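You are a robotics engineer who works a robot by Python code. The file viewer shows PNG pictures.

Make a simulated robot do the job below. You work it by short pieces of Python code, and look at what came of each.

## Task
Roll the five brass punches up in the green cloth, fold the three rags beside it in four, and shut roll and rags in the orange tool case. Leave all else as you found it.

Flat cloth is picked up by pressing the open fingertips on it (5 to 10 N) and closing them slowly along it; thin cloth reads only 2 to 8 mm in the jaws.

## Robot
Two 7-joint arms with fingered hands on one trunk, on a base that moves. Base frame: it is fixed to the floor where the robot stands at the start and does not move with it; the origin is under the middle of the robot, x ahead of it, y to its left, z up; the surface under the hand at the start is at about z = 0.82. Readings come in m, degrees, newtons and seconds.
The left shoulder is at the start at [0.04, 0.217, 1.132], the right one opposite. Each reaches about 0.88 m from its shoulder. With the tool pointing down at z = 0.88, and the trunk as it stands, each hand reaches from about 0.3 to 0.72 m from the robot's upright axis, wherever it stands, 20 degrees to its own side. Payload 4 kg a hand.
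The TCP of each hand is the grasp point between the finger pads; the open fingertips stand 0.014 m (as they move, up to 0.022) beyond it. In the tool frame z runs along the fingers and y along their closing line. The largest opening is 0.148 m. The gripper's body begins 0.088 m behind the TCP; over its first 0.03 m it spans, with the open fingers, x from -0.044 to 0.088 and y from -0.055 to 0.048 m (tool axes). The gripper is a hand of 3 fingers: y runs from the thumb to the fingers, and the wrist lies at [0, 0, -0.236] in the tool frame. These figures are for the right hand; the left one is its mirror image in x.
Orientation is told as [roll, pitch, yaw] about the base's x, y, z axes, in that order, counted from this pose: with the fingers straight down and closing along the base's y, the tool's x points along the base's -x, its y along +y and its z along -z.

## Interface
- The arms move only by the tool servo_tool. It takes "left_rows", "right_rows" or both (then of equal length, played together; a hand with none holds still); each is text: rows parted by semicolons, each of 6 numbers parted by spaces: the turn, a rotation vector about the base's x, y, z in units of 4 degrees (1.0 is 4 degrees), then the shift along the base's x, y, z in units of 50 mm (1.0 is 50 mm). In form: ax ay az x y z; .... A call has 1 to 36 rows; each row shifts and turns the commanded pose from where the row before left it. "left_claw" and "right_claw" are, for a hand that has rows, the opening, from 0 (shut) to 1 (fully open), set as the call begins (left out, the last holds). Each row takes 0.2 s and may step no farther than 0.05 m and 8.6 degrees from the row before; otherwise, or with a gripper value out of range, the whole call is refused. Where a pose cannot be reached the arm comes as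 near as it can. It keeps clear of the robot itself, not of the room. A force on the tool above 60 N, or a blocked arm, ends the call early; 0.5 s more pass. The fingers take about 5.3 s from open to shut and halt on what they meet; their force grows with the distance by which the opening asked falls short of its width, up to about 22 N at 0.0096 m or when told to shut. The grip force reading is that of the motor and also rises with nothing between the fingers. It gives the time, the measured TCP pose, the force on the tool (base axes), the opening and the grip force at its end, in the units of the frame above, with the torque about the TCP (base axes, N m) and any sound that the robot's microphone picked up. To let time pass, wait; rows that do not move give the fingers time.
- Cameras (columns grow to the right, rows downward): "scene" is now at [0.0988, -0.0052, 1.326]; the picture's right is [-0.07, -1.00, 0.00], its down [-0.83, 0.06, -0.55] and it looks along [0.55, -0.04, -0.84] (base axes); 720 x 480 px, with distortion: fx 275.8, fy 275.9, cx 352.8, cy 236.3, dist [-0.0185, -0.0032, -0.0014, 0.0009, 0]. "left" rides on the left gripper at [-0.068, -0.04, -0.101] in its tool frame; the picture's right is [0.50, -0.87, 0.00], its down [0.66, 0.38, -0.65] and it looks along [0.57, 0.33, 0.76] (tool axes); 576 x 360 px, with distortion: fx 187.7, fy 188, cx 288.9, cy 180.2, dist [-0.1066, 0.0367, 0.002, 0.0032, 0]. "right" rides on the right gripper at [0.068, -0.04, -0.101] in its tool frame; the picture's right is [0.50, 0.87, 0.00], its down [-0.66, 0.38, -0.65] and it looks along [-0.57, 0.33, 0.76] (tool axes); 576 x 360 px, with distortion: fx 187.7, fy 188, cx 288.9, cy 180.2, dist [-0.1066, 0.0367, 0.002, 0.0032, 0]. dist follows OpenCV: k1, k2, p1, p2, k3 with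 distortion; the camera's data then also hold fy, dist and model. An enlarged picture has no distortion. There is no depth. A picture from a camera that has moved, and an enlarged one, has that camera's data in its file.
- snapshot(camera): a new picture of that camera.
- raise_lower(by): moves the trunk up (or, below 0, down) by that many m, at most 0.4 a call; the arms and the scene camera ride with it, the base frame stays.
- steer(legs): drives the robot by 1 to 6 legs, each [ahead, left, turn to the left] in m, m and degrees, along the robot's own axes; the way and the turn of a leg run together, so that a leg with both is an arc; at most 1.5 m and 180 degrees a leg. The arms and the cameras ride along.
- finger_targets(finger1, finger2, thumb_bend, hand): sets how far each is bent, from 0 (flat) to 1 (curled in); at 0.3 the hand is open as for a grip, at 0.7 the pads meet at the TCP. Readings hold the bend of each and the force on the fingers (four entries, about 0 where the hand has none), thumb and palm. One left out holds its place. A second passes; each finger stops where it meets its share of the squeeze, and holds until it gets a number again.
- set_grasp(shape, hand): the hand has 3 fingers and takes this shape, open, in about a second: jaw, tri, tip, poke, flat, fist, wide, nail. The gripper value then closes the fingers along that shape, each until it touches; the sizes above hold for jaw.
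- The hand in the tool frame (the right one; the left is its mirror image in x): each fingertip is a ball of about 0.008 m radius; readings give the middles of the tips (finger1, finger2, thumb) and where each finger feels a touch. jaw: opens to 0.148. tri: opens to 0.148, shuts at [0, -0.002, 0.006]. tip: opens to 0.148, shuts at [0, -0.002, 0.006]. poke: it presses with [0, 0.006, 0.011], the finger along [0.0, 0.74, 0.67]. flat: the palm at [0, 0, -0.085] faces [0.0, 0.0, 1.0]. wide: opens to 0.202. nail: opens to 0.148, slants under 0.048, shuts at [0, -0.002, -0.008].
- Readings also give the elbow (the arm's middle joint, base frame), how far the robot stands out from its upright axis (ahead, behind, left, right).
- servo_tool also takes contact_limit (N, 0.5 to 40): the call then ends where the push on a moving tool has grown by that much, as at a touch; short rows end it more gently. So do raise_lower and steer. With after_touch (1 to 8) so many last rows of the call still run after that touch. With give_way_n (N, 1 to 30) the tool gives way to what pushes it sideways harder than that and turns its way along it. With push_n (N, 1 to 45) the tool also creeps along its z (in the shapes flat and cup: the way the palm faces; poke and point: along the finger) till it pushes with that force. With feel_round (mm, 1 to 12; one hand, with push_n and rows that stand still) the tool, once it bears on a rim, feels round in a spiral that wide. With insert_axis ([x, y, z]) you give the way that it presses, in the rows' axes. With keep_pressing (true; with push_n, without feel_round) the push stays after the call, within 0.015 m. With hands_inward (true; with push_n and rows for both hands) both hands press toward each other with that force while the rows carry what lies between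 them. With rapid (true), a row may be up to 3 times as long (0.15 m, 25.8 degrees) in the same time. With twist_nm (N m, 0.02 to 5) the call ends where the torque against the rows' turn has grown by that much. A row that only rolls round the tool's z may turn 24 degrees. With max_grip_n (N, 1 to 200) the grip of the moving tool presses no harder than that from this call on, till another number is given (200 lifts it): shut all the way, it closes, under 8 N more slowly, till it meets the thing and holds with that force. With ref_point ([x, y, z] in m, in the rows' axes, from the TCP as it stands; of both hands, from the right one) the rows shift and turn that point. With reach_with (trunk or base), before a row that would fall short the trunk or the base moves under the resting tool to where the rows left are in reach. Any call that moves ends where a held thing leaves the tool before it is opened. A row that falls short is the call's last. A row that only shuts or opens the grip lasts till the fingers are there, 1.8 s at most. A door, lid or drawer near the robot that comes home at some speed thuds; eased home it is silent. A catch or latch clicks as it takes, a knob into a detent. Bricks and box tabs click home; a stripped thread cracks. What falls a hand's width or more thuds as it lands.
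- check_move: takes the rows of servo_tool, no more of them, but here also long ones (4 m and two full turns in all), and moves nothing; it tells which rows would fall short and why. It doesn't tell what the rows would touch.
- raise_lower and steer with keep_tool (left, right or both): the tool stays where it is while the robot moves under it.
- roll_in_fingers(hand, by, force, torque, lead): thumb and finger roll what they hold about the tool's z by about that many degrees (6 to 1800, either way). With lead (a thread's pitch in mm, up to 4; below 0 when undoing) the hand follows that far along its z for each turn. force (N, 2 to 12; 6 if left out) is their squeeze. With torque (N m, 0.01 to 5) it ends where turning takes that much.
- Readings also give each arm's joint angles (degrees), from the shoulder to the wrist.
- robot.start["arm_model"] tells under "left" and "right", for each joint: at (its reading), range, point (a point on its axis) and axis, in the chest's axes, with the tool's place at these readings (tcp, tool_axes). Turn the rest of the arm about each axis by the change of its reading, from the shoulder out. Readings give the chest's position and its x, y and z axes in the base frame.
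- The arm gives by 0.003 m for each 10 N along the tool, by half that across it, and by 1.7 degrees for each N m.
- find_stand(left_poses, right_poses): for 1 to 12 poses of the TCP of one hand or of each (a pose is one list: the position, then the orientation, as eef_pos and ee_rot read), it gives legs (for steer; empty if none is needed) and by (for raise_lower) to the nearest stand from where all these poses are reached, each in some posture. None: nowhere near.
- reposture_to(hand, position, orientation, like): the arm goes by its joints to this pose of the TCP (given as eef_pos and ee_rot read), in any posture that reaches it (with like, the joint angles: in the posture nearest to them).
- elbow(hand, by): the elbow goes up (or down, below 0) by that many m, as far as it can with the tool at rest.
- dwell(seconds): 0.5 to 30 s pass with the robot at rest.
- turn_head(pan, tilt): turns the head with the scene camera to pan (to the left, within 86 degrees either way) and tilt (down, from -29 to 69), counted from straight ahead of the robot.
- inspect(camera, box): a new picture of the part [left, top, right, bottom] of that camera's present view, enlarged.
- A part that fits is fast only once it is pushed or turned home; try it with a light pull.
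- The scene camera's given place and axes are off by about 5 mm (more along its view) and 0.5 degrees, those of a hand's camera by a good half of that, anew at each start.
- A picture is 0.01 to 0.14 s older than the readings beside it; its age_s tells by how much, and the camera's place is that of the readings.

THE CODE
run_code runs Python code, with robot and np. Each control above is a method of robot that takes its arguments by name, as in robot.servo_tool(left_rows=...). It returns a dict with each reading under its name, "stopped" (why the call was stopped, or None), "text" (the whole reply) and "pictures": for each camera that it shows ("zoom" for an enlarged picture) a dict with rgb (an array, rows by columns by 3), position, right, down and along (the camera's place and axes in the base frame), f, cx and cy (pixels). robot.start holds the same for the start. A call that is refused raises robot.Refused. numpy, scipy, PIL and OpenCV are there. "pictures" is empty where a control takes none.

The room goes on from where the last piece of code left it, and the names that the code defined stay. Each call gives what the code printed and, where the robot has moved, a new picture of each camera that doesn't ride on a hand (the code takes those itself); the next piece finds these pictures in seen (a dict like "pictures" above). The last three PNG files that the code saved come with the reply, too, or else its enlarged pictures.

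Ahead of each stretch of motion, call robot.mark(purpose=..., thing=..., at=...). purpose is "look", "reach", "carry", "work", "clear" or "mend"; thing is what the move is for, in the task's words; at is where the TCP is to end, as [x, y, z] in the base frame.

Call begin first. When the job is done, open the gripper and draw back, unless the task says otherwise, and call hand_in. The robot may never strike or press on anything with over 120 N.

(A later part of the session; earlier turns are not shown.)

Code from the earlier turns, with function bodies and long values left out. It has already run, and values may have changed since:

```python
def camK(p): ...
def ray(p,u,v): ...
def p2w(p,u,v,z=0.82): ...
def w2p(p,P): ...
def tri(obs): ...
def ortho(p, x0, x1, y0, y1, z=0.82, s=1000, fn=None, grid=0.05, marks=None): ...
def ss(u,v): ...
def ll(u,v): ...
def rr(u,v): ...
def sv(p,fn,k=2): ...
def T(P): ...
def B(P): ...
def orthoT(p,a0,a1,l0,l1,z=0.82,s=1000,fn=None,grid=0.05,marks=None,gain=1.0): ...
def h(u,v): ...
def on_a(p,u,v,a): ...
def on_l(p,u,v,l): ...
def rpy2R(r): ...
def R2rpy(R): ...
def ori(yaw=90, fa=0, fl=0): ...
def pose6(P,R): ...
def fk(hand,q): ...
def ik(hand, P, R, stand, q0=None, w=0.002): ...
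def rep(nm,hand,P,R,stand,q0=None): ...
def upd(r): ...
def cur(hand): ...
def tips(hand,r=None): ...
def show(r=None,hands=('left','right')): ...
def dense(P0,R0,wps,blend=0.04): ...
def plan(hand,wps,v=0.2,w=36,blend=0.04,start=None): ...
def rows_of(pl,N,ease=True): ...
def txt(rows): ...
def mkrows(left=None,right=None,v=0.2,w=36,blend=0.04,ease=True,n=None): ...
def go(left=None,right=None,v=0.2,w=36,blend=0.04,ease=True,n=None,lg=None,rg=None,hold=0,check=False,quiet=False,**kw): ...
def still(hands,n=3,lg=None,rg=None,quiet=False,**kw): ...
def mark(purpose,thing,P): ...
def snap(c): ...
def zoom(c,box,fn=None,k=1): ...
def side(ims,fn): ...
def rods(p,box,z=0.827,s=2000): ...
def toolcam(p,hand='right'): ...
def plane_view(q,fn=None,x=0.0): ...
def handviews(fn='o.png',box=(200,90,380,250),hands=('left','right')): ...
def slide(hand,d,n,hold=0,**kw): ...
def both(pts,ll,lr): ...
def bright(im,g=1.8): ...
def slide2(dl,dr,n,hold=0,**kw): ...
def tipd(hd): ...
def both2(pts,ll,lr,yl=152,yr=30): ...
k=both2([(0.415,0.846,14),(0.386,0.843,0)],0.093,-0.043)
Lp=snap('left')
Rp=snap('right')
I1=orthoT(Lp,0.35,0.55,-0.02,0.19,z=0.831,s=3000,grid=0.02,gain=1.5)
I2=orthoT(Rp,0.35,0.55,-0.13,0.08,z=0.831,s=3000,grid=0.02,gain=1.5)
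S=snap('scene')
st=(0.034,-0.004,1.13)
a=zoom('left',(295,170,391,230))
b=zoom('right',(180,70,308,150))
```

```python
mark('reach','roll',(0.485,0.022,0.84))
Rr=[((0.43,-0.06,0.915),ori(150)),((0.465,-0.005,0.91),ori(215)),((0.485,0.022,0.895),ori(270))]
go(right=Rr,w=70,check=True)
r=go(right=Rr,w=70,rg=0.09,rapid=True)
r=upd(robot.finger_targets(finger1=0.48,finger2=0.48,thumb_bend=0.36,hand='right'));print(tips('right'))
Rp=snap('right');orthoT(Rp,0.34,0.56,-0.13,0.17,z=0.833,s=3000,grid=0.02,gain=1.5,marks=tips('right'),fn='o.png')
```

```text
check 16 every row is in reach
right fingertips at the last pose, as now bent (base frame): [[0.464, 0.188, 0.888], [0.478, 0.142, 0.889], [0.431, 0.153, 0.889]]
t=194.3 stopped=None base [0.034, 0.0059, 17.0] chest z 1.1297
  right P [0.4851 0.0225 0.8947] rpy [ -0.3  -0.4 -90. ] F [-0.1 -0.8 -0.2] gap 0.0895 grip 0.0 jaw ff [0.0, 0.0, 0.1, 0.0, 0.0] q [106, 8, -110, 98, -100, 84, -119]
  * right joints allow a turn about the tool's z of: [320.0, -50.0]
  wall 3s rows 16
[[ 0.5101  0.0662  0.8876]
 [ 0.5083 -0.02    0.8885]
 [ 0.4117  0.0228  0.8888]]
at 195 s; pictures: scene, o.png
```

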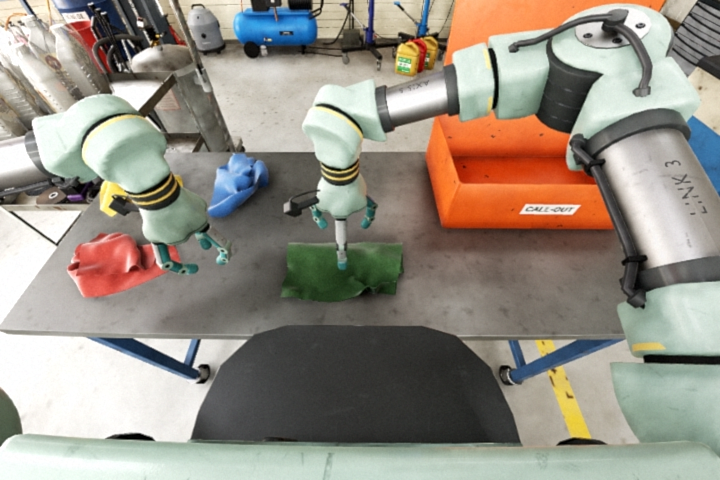

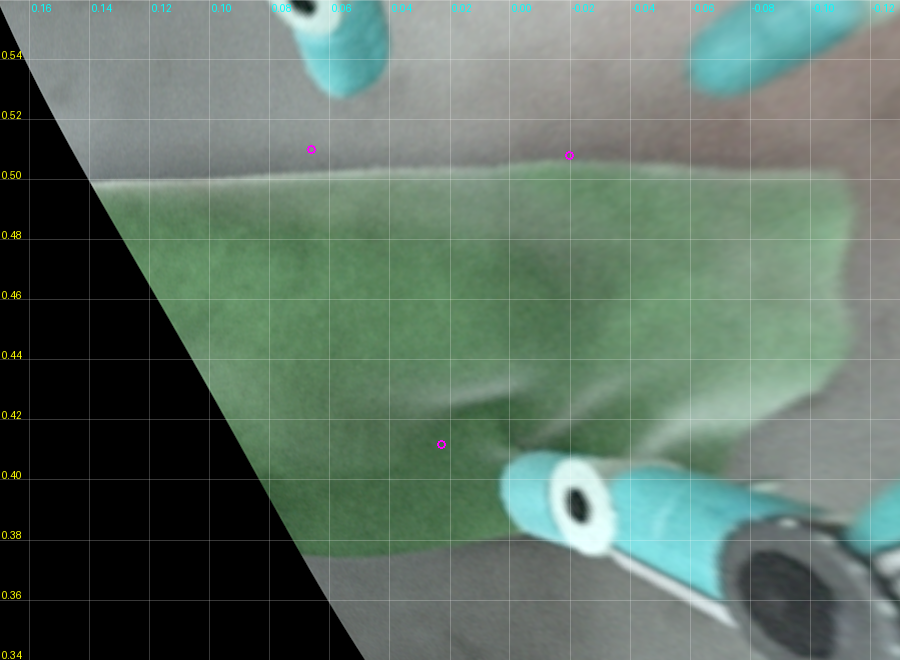

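```python
r=go(right=[((0.488,0.021,0.87),ori(270)),((0.488,0.021,0.8375),ori(270,-1))],v=0.07)
r=upd(robot.finger_targets(thumb_bend=0.72,hand='right'));show(r,('right',));print(r['right_fingertips'],r['right_bend'])
r=upd(robot.dwell(seconds=1.0));show(r,('right',));print(r['right_fingertips'],r['right_bend']);print(tips('right'))
zoom('scene',[265,205,435,325],'z.png',2);side([bright(zoom('left',(280,150,420,280))['rgb'],1.5),bright(snap('right')['rgb'],1.3)],'h.png')
```

```text
t=197.2 stopped=None base [0.034, 0.0059, 17.0] chest z 1.1297
  right P [0.4879 0.0208 0.8376] rpy [ -1.1   0.2 -89.7] F [ 0.4 -0.5  0.3] gap 0.0919 grip 0.1 fingers ff [0.1, 0.0, 0.0, 0.0, 0.1] q [99, 7, -113, 96, -104, 80, -118]
  * right joints allow a turn about the tool's z of: [320.0, -50.0]
  wall 5s rows 6
t=198.6 stopped=None base [0.0339, 0.0058, 17.0] chest z 1.1298
  right P [0.4862 0.0206 0.8397] rpy [ -1.4   0.2 -89.7] F [-2.8 -0.3  4.7] gap 0.0739 grip 0.2 fingers ff [0.4, 0.1, 0.0, 0.0, 0.0] q [100, 7, -113, 96, -103, 80, -118]
[[0.0413, 0.0303, 0.006], [-0.0434, 0.0309, 0.0057], [-0.0003, -0.0471, 0.011]] [0.46, 0.46, 0.57]
t=199.6 stopped=None base [0.034, 0.0059, 17.0] chest z 1.1298
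  right P [0.4875 0.0213 0.8404] rpy [ -1.2   0.3 -89.7] F [-0.6  0.3  5.6] gap 0.069 grip 1.5 fingers ff [1.0, 0.7, 0.1, 0.0, 0.2] q [100, 7, -113, 96, -104, 80, -118]
[[0.0407, 0.0267, 0.0064], [-0.0434, 0.0309, 0.0057], [0.0, -0.0459, 0.0127]] [0.48, 0.46, 0.58]
[[ 0.5138  0.0622  0.8337]
 [ 0.5185 -0.0219  0.8338]
 [ 0.4413  0.0211  0.8287]]
at 200 s; pictures: scene, z.png, h.png
```

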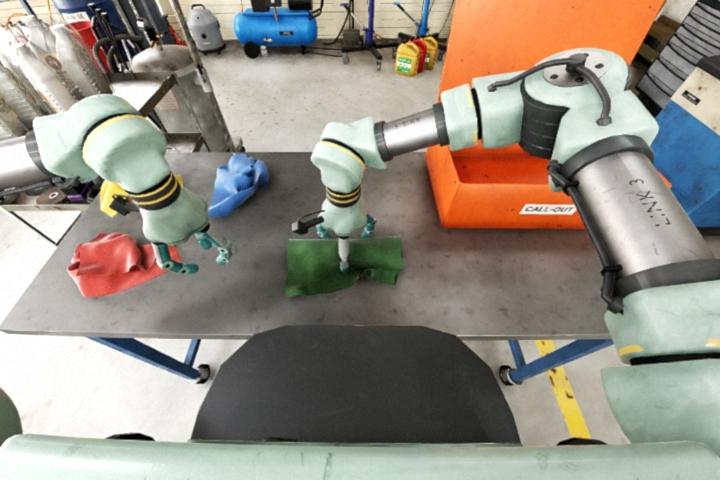

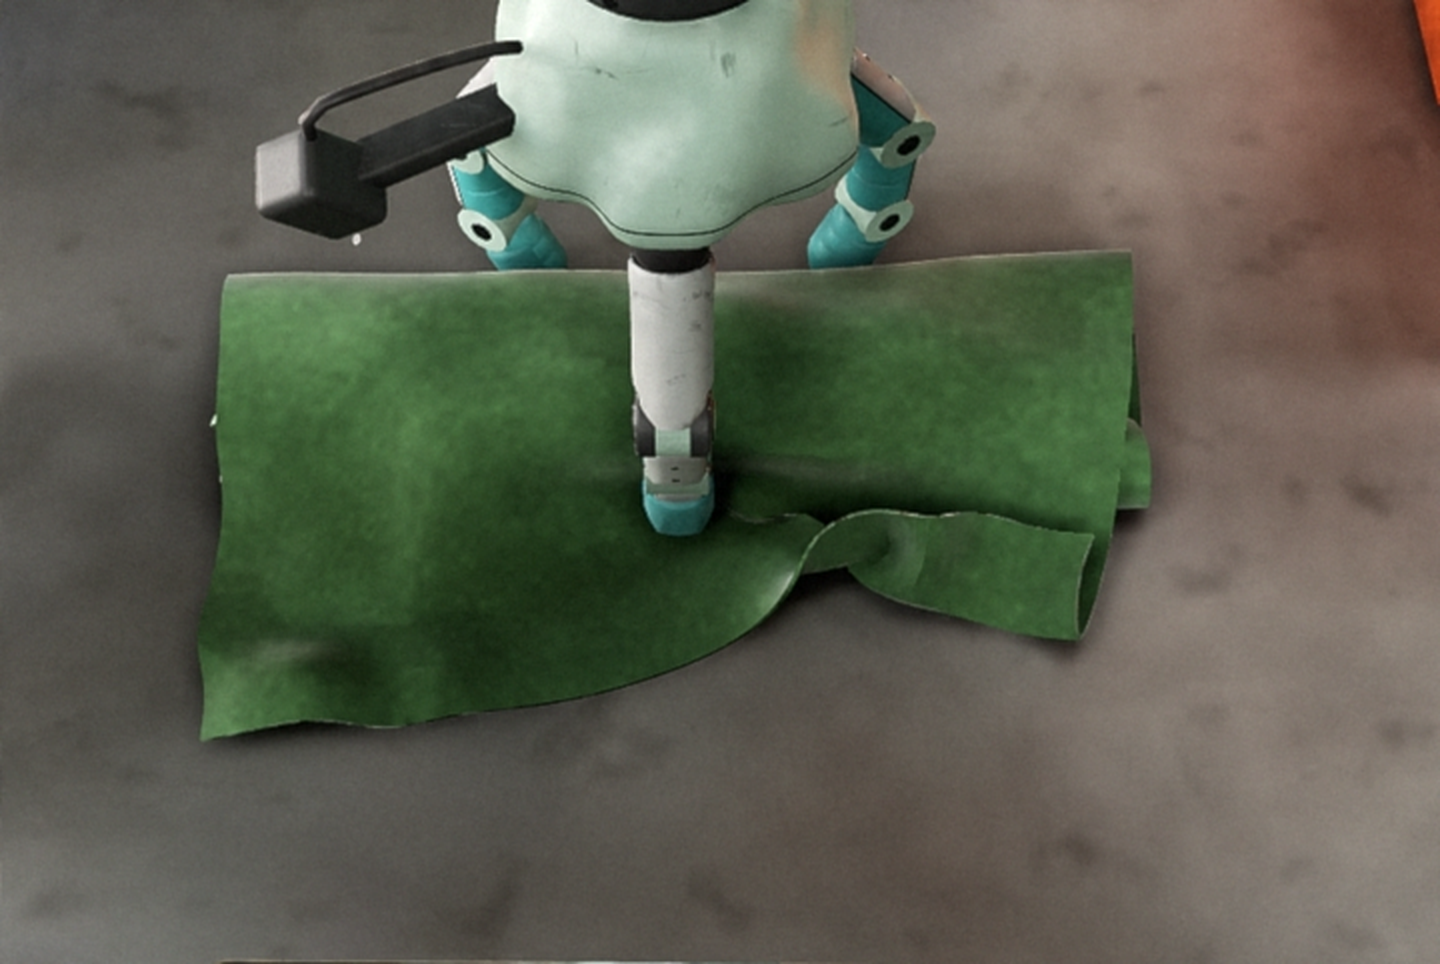

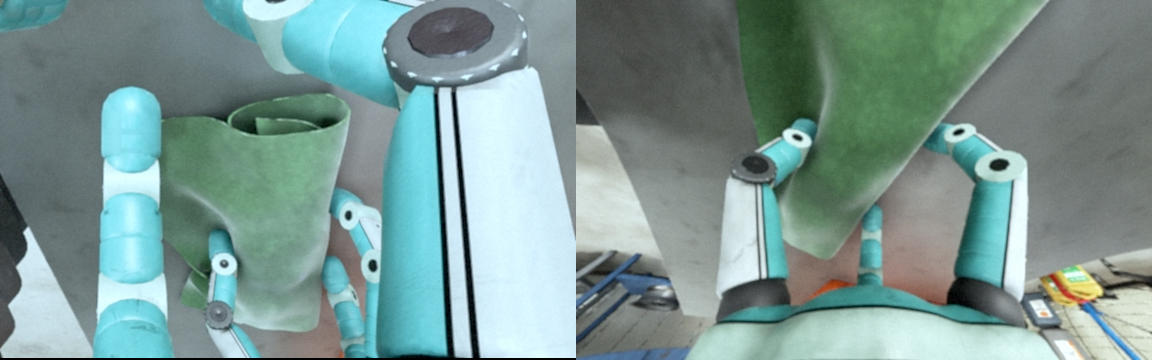

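```python
r=still('right',10,rg=0,push_n=3,max_grip_n=200);print(r['right_fingertips'],r['right_bend']);print(tips('right'))
zoom('scene',[265,205,435,325],'z.png',2);side([bright(zoom('left',(280,150,420,280))['rgb'],1.5),bright(snap('right')['rgb'],1.3)],'h.png')
```

```text
t=202.3 stopped=None base [0.034, 0.0059, 17.0] chest z 1.1297
  right P [0.4879 0.022  0.8605] rpy [ -1.1   0.4 -89.6] F [-0.8  0.1  6.4] gap 0.0265 grip 4.6 jaw ff [3.1, 0.4, 0.0, 0.1, 2.1] q [102, 8, -112, 96, -102, 81, -119]
  * right joints allow a turn about the tool's z of: [320.0, -50.0]
[[0.0209, 0.0195, 0.0037], [-0.0248, 0.0229, 0.0047], [-0.0003, -0.0111, 0.0071]] [0.6, 0.57, 0.69]
[[ 0.5072  0.0431  0.8566]
 [ 0.5109 -0.0026  0.8552]
 [ 0.4767  0.0217  0.8536]]
at 202 s; pictures: scene, z.png, h.png
```

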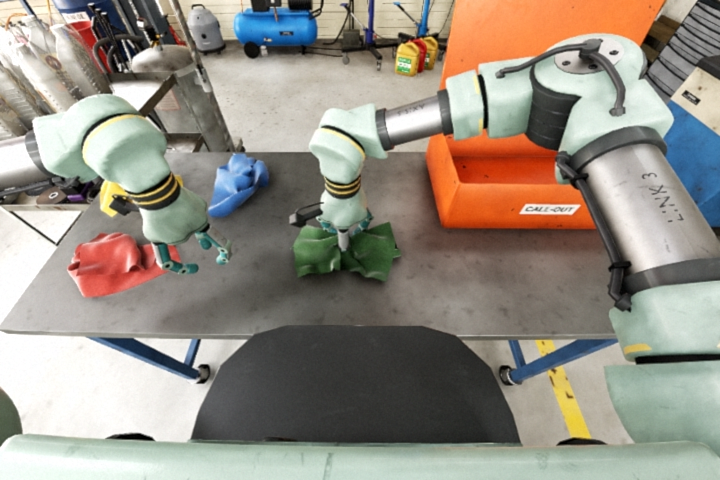

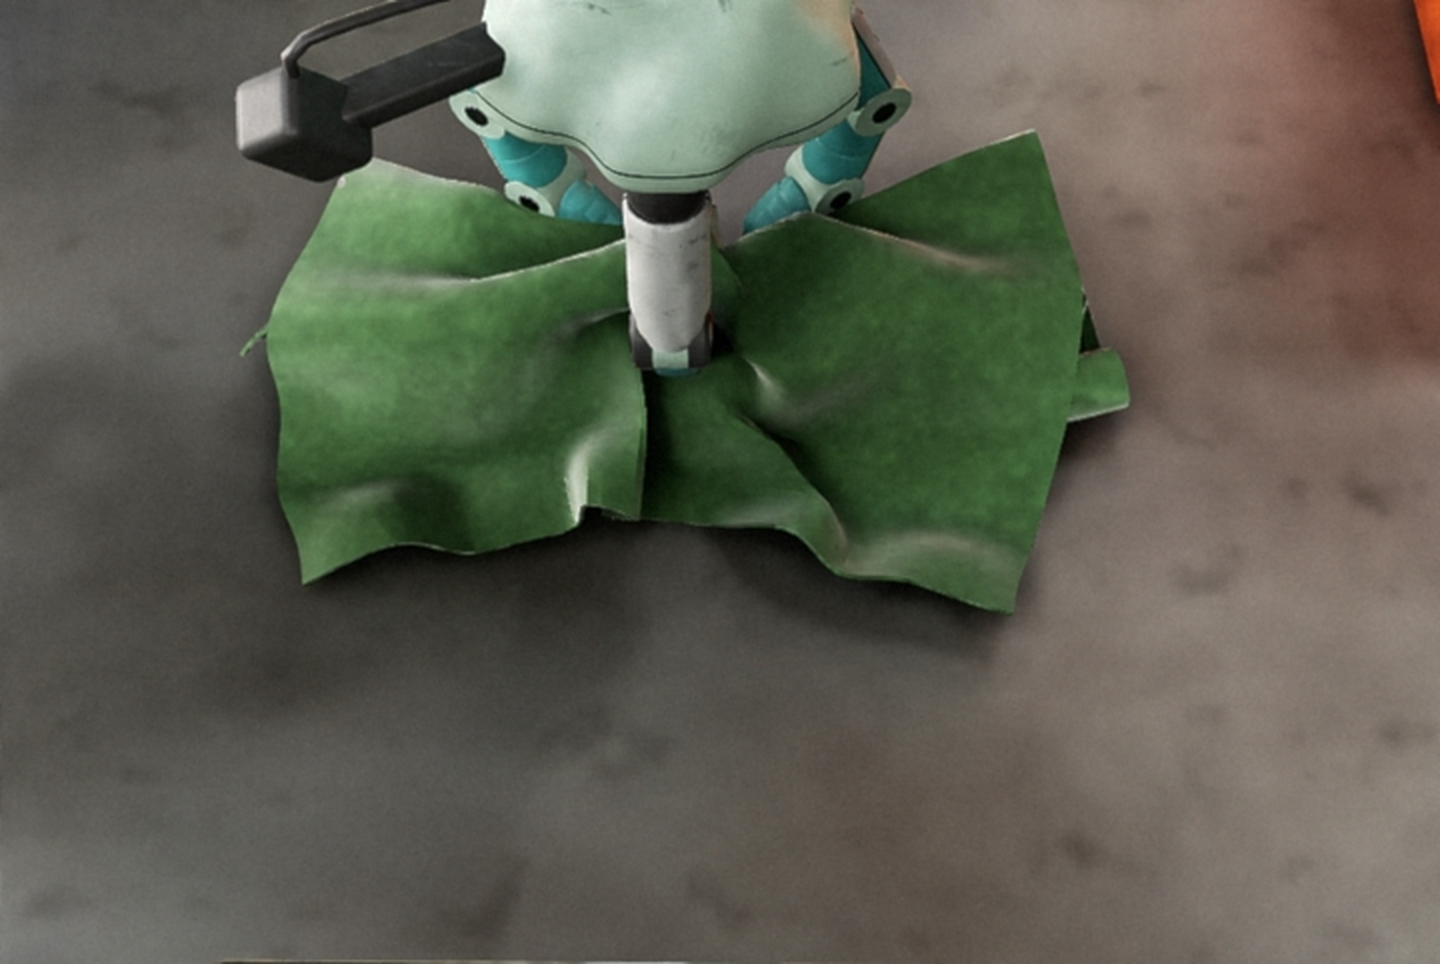

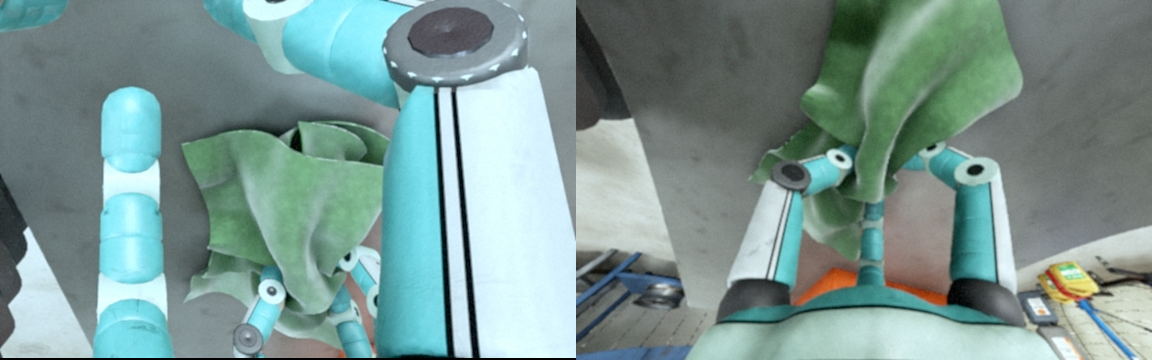

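```python
mark('mend','roll',(0.488,0.022,0.84))
r=still('right',14,rg=0.10,push_n=3);print(r['right_fingertips'],r['right_bend']);print(tips('right'))
zoom('scene',[265,205,435,325],'z.png',2);side([bright(zoom('left',(280,150,420,280))['rgb'],1.5),bright(snap('right')['rgb'],1.3)],'h.png')
```

```text
t=206.0 stopped=None base [0.034, 0.0059, 17.0] chest z 1.1297
  right P [0.4883 0.0212 0.8456] rpy [ -0.9   0.2 -89.7] F [ 1.1 -0.6  3.3] gap 0.0998 grip 0.1 jaw ff [0.0, 0.0, 0.1, 0.1, 0.0] q [100, 7, -113, 96, -103, 80, -118]
  * right joints allow a turn about the tool's z of: [320.0, -50.0]
[[0.0502, 0.0287, 0.0064], [-0.0504, 0.0302, 0.005], [0.0006, -0.058, 0.0059]] [0.43, 0.43, 0.43]
[[ 0.5166  0.0716  0.8389]
 [ 0.5186 -0.029   0.84  ]
 [ 0.4302  0.0215  0.8406]]
at 206 s; pictures: scene, z.png, h.png
```

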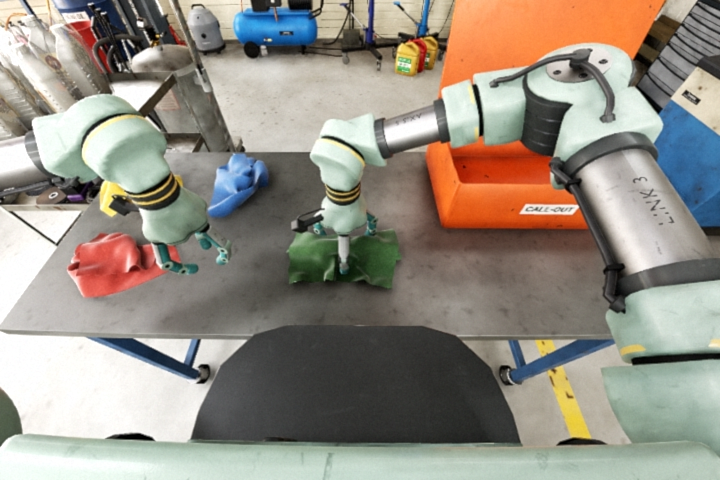

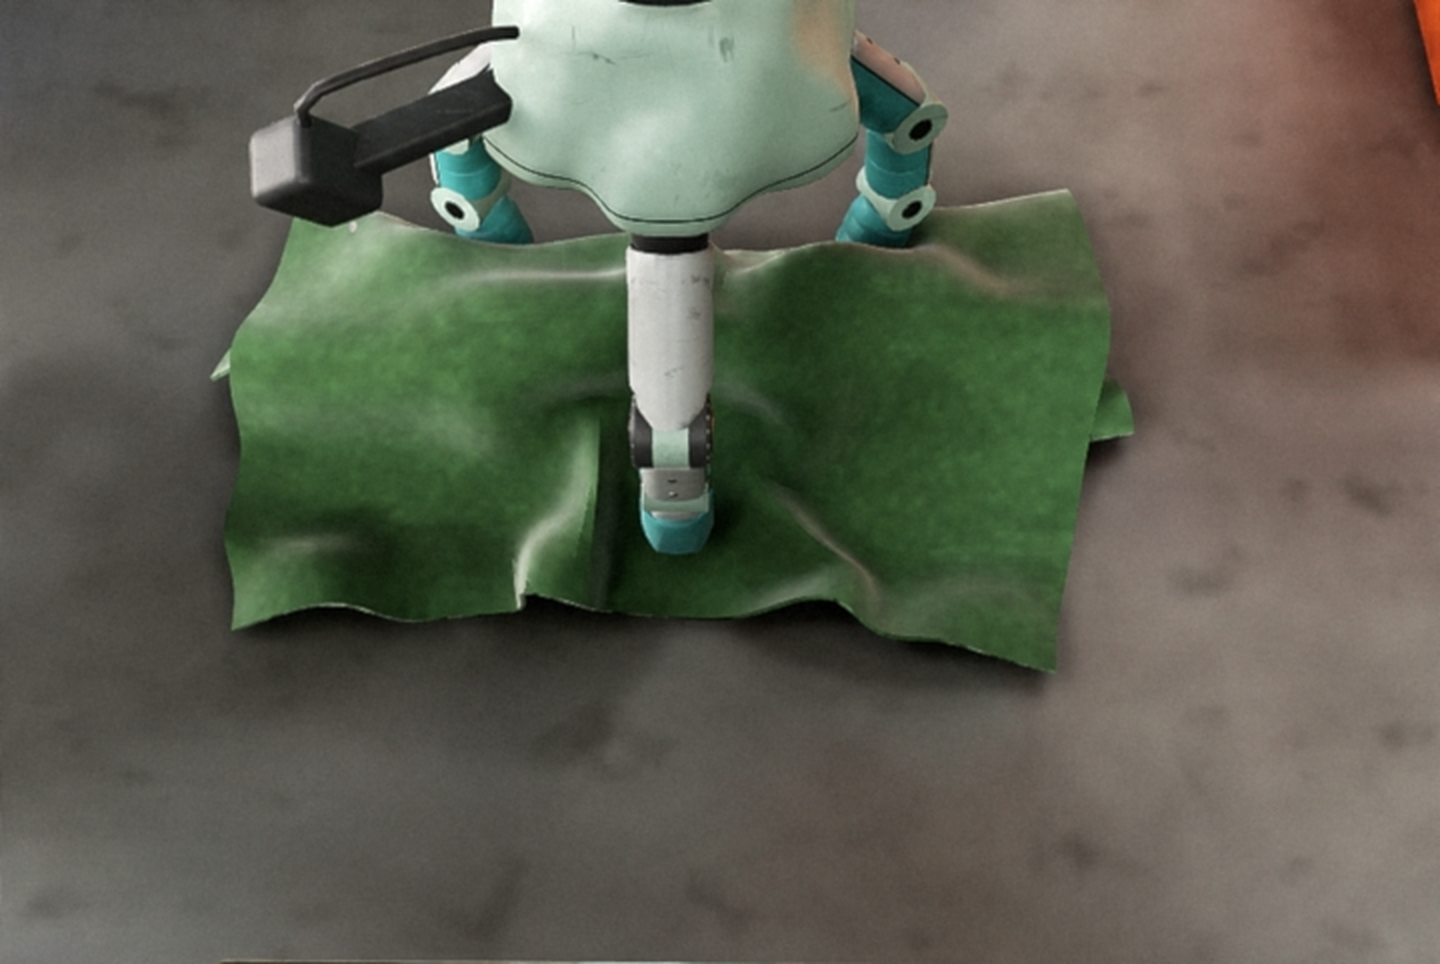

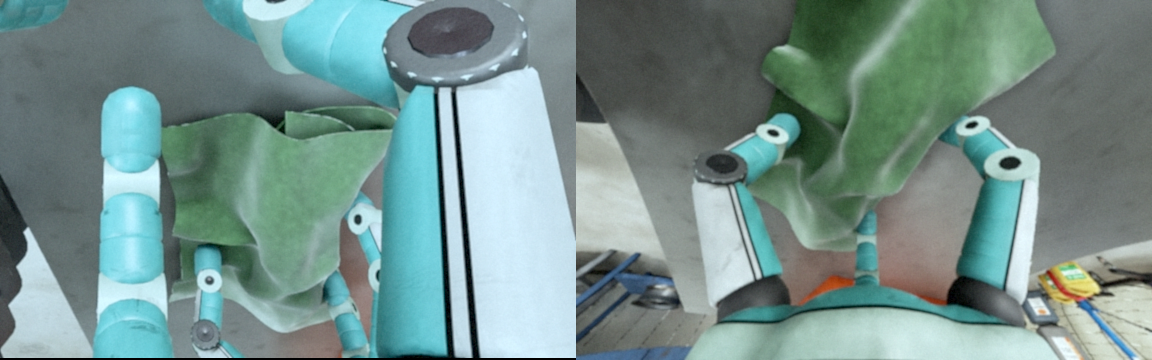

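```python
zs=zoom('scene',[265,205,435,325]);zl=zoom('left',(280,150,420,280))
side([orthoT(zs,0.38,0.58,-0.14,0.18,z=0.83,s=2500,grid=0.02,gain=1.4,marks=tips('right')),orthoT(zl,0.38,0.58,-0.05,0.2,z=0.825,s=2500,grid=0.02,gain=1.6)],'o.png')
```

```text
at 206 s; pictures: o.png
```

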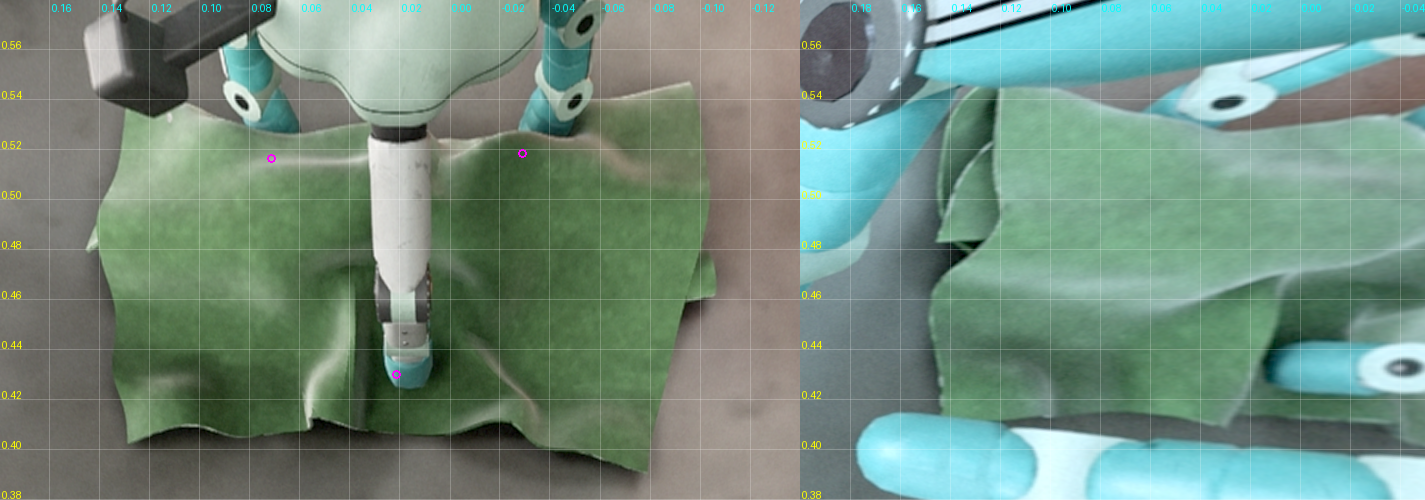

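```python
mark('mend','roll',(0.511,0.021,0.835))
r=go(right=[((0.49,0.021,0.86),ori(270)),((0.512,0.021,0.858),ori(270)),((0.512,0.021,0.838),ori(270))],rg=0.108,v=0.05,blend=0.008)
r=still('right',5,push_n=14);print(tips('right'))
zoom('scene',[265,195,435,315],'z.png',1)
```

```text
t=207.8 stopped=None base [0.0339, 0.0059, 17.0] chest z 1.1297
  right P [0.5119 0.0213 0.8381] rpy [  0.    0.  -90.1] F [-0.7 -0.3  1.2] gap 0.1093 grip 0.0 jaw ff [0.0, 0.1, 0.0, 0.1, 0.0] q [99, 6, -114, 91, -103, 80, -122]
  * right joints allow a turn about the tool's z of: [320.0, -50.0]
  wall 10s rows 7
t=209.0 stopped=None base [0.034, 0.0058, 17.0] chest z 1.1298
  right P [0.512  0.0208 0.8343] rpy [  0.1   0.  -90.1] F [-0.7 -1.5 13.8] gap 0.1081 grip 0.0 jaw ff [3.1, 4.0, 0.1, 0.0, 0.1] q [99, 6, -114, 91, -103, 79, -122]
  * right joints allow a turn about the tool's z of: [320.0, -50.0]
[[ 0.5433  0.0747  0.8282]
 [ 0.5438 -0.0336  0.8288]
 [ 0.4484  0.0211  0.8294]]
at 209 s; pictures: scene, z.png
```

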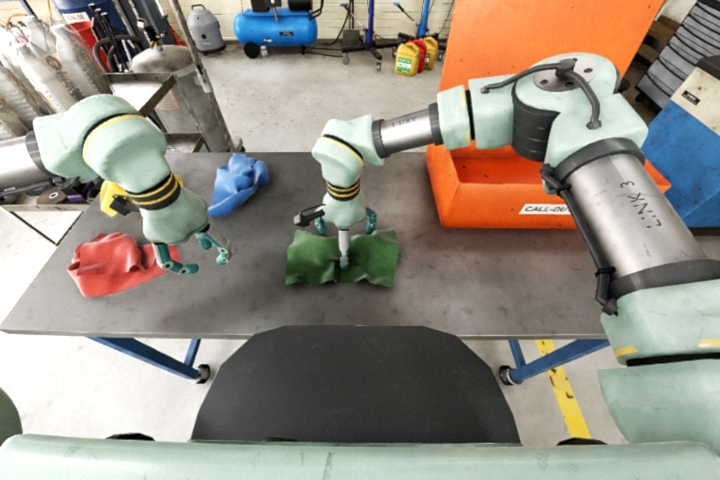

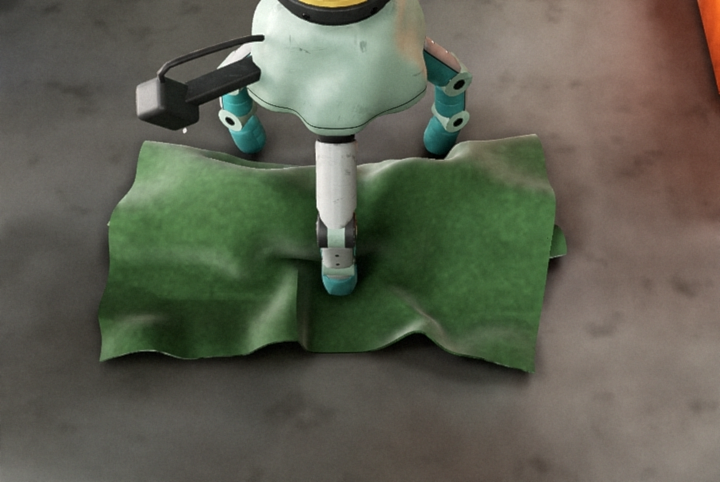

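```python
r=still('right',13,rg=0.045,push_n=14);print(r['right_fingertips'],r['right_bend']);print(tips('right'))
zoom('scene',[265,195,435,315],'z.png',2);side([bright(zoom('left',(300,150,440,280))['rgb'],1.5),bright(snap('right')['rgb'],1.3)],'h.png')
```

```text
t=213.0 stopped=None base [0.034, 0.0059, 17.0] chest z 1.1298
  right P [0.5106 0.0218 0.8341] rpy [ -0.5   0.3 -90.2] F [-3.  -0.  13.3] gap 0.0588 grip 21.6 jaw ff [0.4, 0.3, 0.0, 0.1, 0.5] q [99, 6, -114, 90, -103, 79, -122]
  * right joints allow a turn about the tool's z of: [320.0, -50.0]
[[0.008, 0.0118, -0.0011], [-0.0096, 0.0121, -0.0005], [0.0008, -0.05, 0.0052]] [0.7, 0.69, 0.46]
[[0.5224 0.0297 0.8351]
 [0.5226 0.0121 0.8344]
 [0.4605 0.0228 0.8293]]
at 213 s; pictures: scene, z.png, h.png
```

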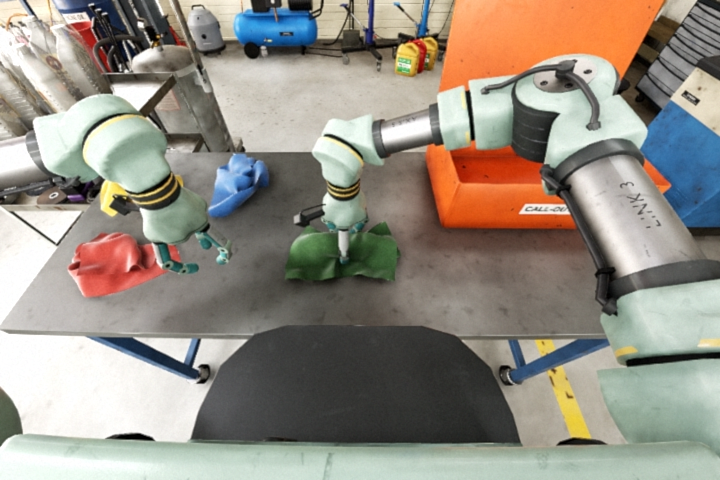

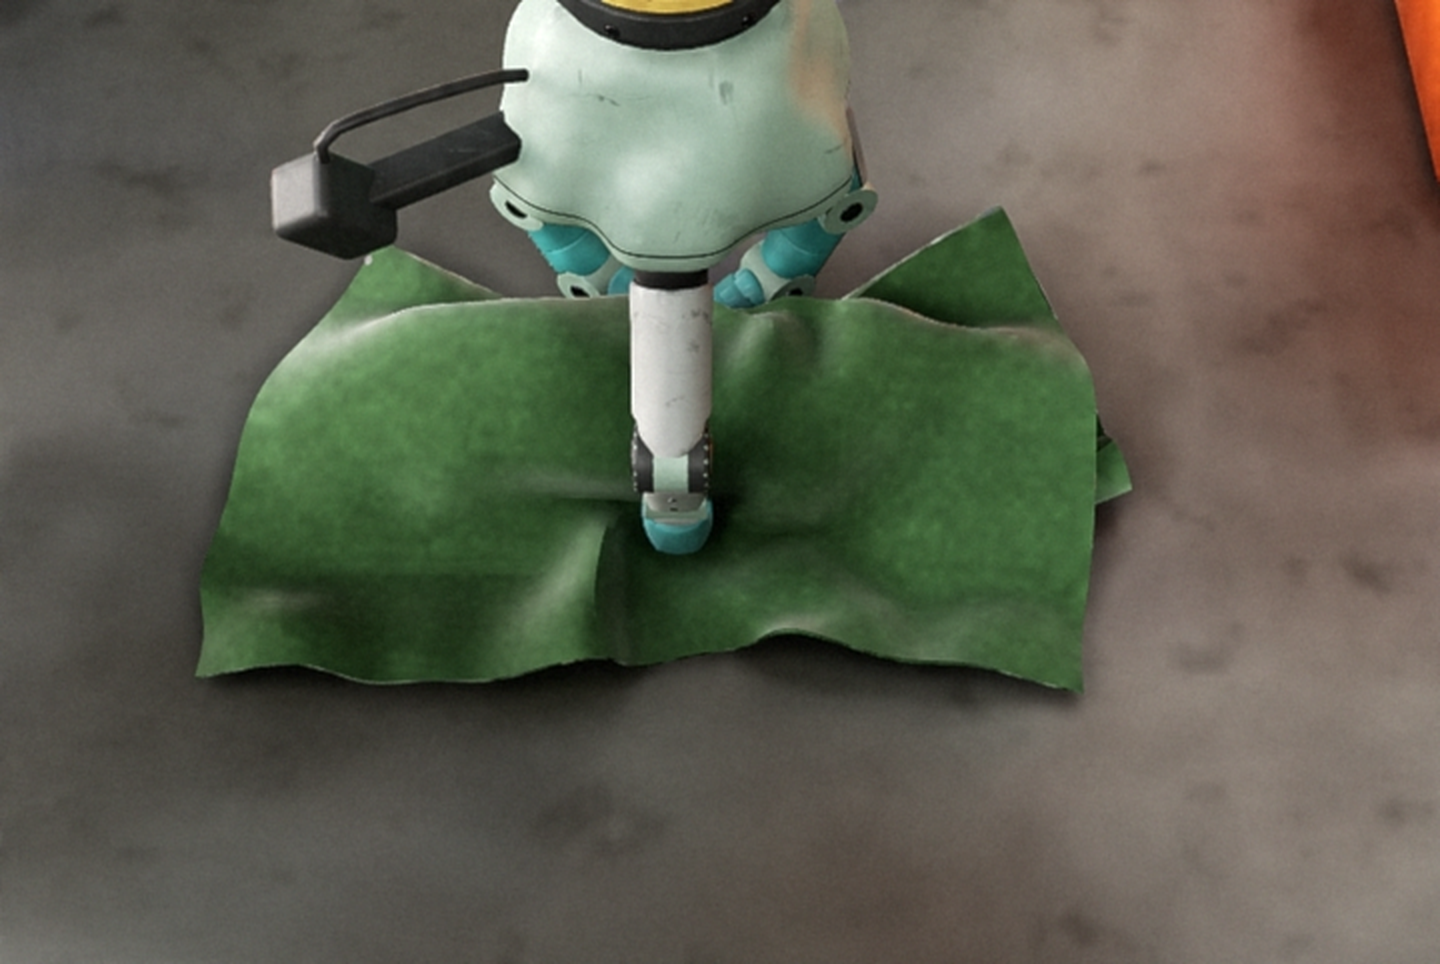

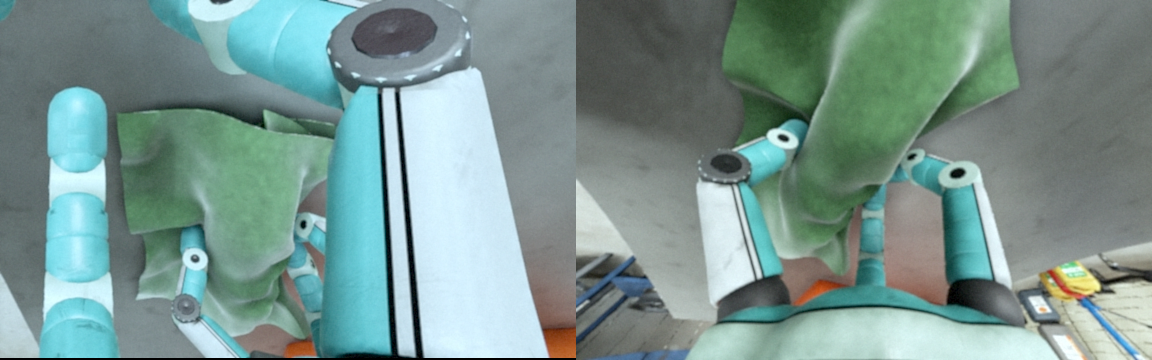

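```python
mark('carry','roll',(0.75,-0.41,0.845))
pr,_=cur('right')
r=go(right=[(pr+[0,0,0.035],ori(270))],v=0.03,hold=3);print(r['right_fingertips'],r['right_bend'],r['right_wrist_torque']);print(tips('right'))
zoom('scene',[265,185,435,305],'z.png',2);side([bright(zoom('left',(290,150,450,290))['rgb'],1.5),bright(snap('right')['rgb'],1.3)],'h.png')
```

```text
t=215.8 stopped=None base [0.0339, 0.0059, 17.0] chest z 1.1297
  right P [0.512  0.0207 0.8644] rpy [  0.5  -0.5 -90.1] F [ 1.1 -0.3 -3.1] gap 0.0335 grip 0.5 jaw ff [0.1, 0.0, 0.0, 0.0, 0.0] q [102, 6, -113, 92, -102, 82, -122]
  * right joints allow a turn about the tool's z of: [320.0, -50.0]
  wall 35s rows 11
[[0.0126, 0.0086, 0.0068], [-0.0166, 0.011, 0.0059], [0.0003, -0.0323, 0.0067]] [0.66, 0.64, 0.57] [0.1, 0.04, 0.0]
[[0.5207 0.0332 0.8576]
 [0.5231 0.004  0.8587]
 [0.4798 0.021  0.8574]]
at 216 s; pictures: scene, z.png, h.png
```

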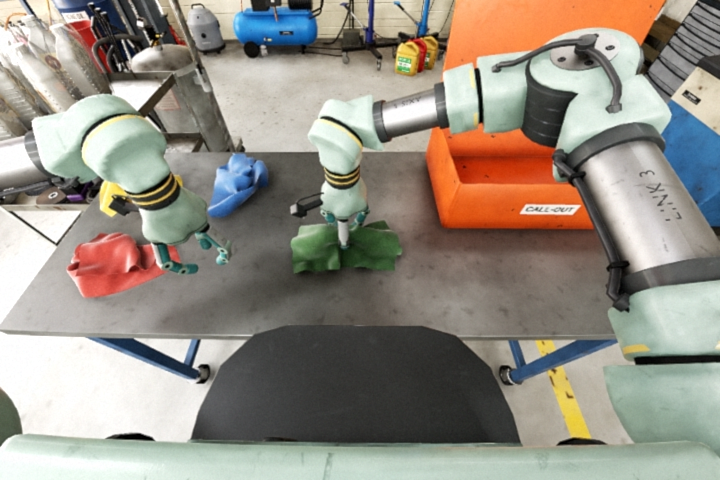

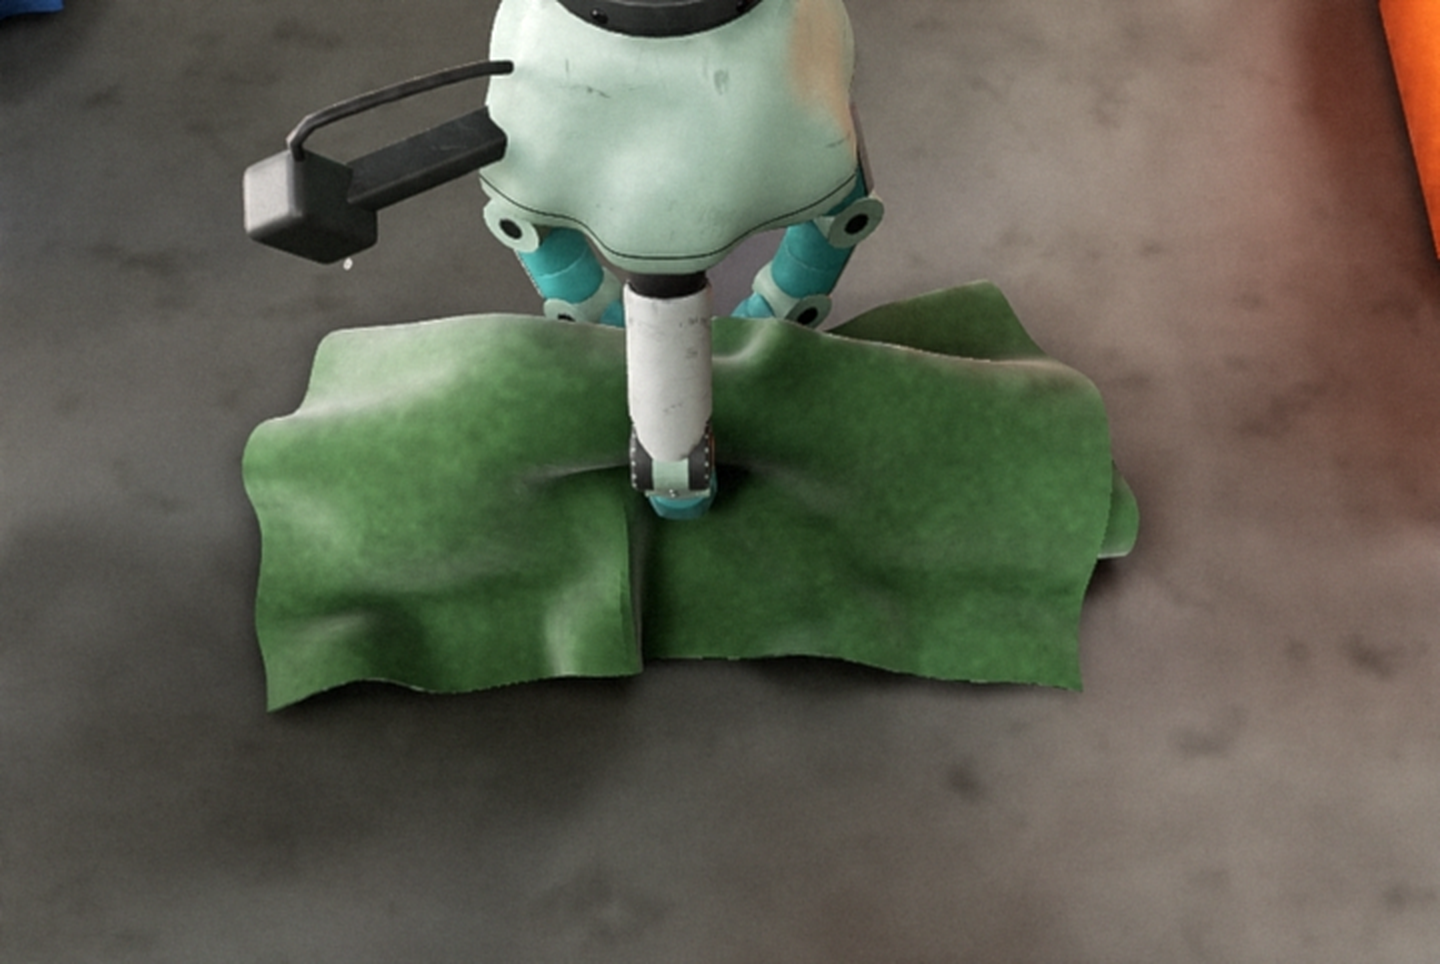

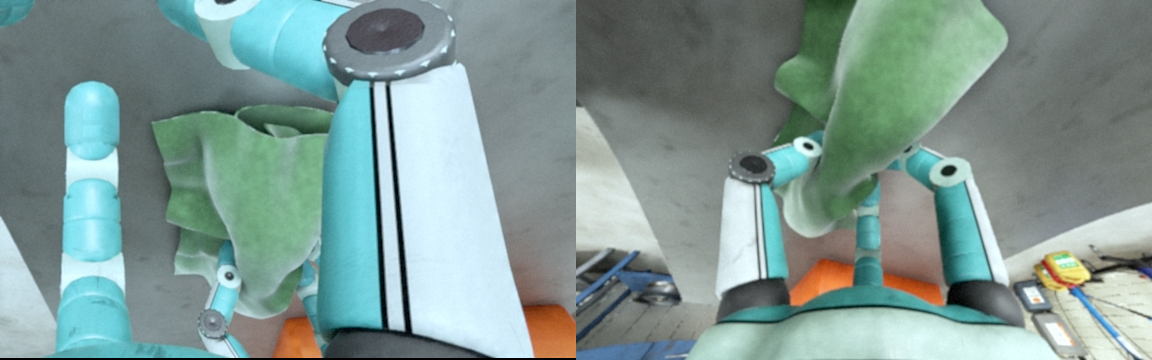

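```python
r=still('right',8,rg=0,max_grip_n=200);print(r['right_fingertips'],r['right_bend'],r['right_wrist_torque'])
zoom('scene',[265,185,435,305],'z.png',2);side([bright(zoom('left',(290,150,450,290))['rgb'],1.5),bright(snap('right')['rgb'],1.3)],'h.png')
```

```text
t=218.4 stopped=None base [0.034, 0.0059, 17.0] chest z 1.1297
  right P [0.5117 0.0206 0.8642] rpy [  0.5  -0.5 -90.2] F [-0.8 -0.6 -3.2] gap 0.0232 grip 21.7 jaw ff [0.0, 0.1, 0.1, 0.0, 0.0] q [102, 6, -113, 92, -102, 82, -122]
  * right joints allow a turn about the tool's z of: [320.0, -50.0]
[[0.0061, 0.0038, 0.0035], [-0.0095, 0.0058, 0.0054], [0.0001, -0.0254, 0.0051]] [0.71, 0.69, 0.6] [0.06, 0.05, -0.03]
at 219 s; pictures: scene, z.png, h.png
```

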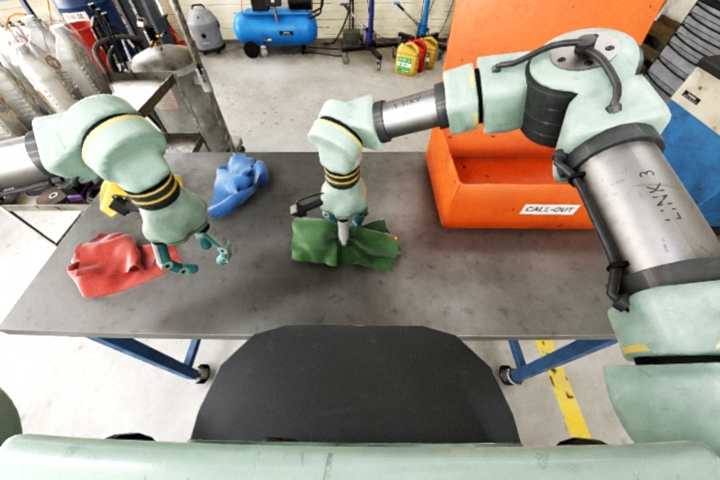

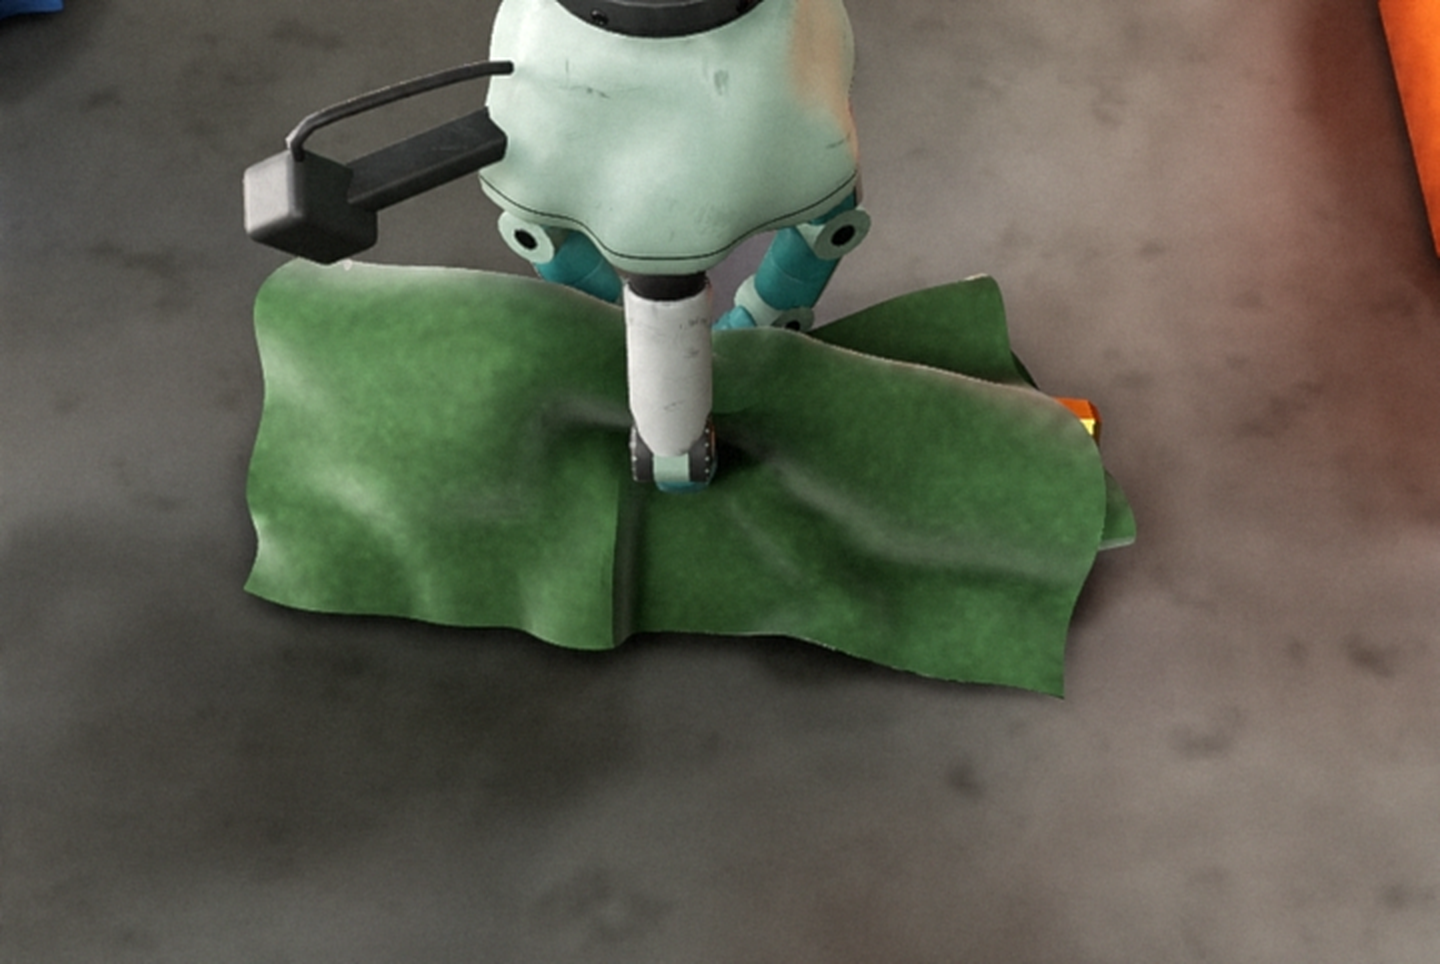

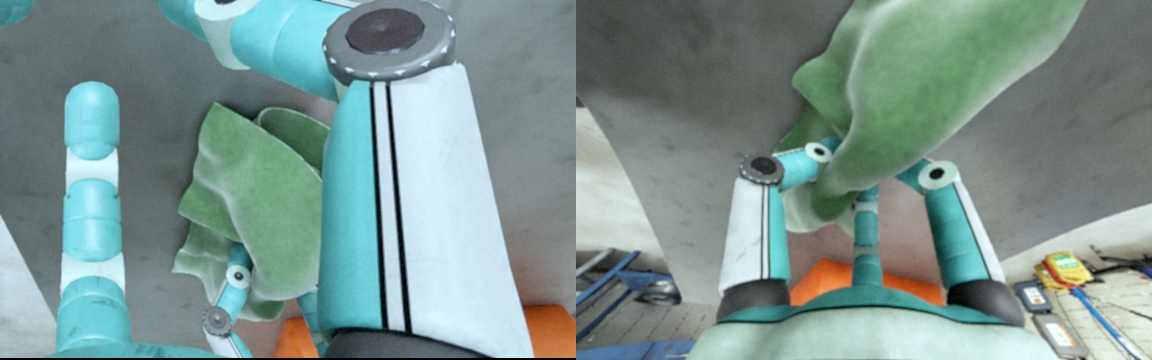

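```python
mark('mend','roll',(0.507,0.021,0.85))
r=go(right=[((0.507,0.021,0.856),ori(270))],v=0.03)
r=still('right',16,rg=0.105,push_n=2);print(tips('right'))
r=go(right=[((0.507,0.021,0.90),ori(270)),((0.49,-0.06,0.925),ori(235)),((0.47,-0.15,0.925),ori(180))],v=0.12,w=70,rapid=True)
zs=zoom('scene',[265,195,435,315],'z.png',2)
orthoT(zs,0.38,0.58,-0.14,0.18,z=0.83,s=3000,grid=0.02,gain=1.4,fn='o.png')
side([bright(zoom('left',(290,150,450,290))['rgb'],1.6),bright(snap('right')['rgb'],1.3)],'h.png')
```

```text
t=219.7 stopped=None base [0.034, 0.0059, 17.0] chest z 1.1298
  right P [0.5087 0.0214 0.861 ] rpy [  0.1   0.3 -89.6] F [ 3.2 -0.5  7.4] gap 0.0221 grip 21.9 jaw ff [0.0, 0.1, 0.0, 0.0, 0.0] q [102, 7, -113, 92, -102, 81, -122]
  * right joints allow a turn about the tool's z of: [320.0, -50.0]
  wall 9s rows 3
t=224.3 stopped=None base [0.034, 0.0059, 17.0] chest z 1.1297
  right P [0.5066 0.021  0.8674] rpy [ -0.1   0.1 -89.6] F [ 0.2 -0.2 -0.5] gap 0.1064 grip 0.0 jaw ff [0.0, 0.0, 0.0, 0.1, 0.0] q [103, 7, -112, 93, -101, 82, -122]
  * right joints allow a turn about the tool's z of: [330.0, -50.0]
[[ 0.5358  0.0732  0.8615]
 [ 0.5368 -0.0314  0.8609]
 [ 0.4464  0.0206  0.8615]]
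t=226.9 stopped=None base [0.034, 0.0059, 17.0] chest z 1.1297
  right P [ 0.4704 -0.1507  0.9251] rpy [ -0.1   0.1 179.9] F [ 0.5  0.2 -0.5] gap 0.1064 grip 0.1 jaw ff [0.0, 0.0, 0.0, 0.0, 0.0] q [110, 36, -110, 116, -106, 90, -40]
  * right joints allow a turn about the tool's z of: [250.0, -130.0]
  wall 3s rows 11
at 227 s; pictures: scene, z.png, o.png, h.png
```

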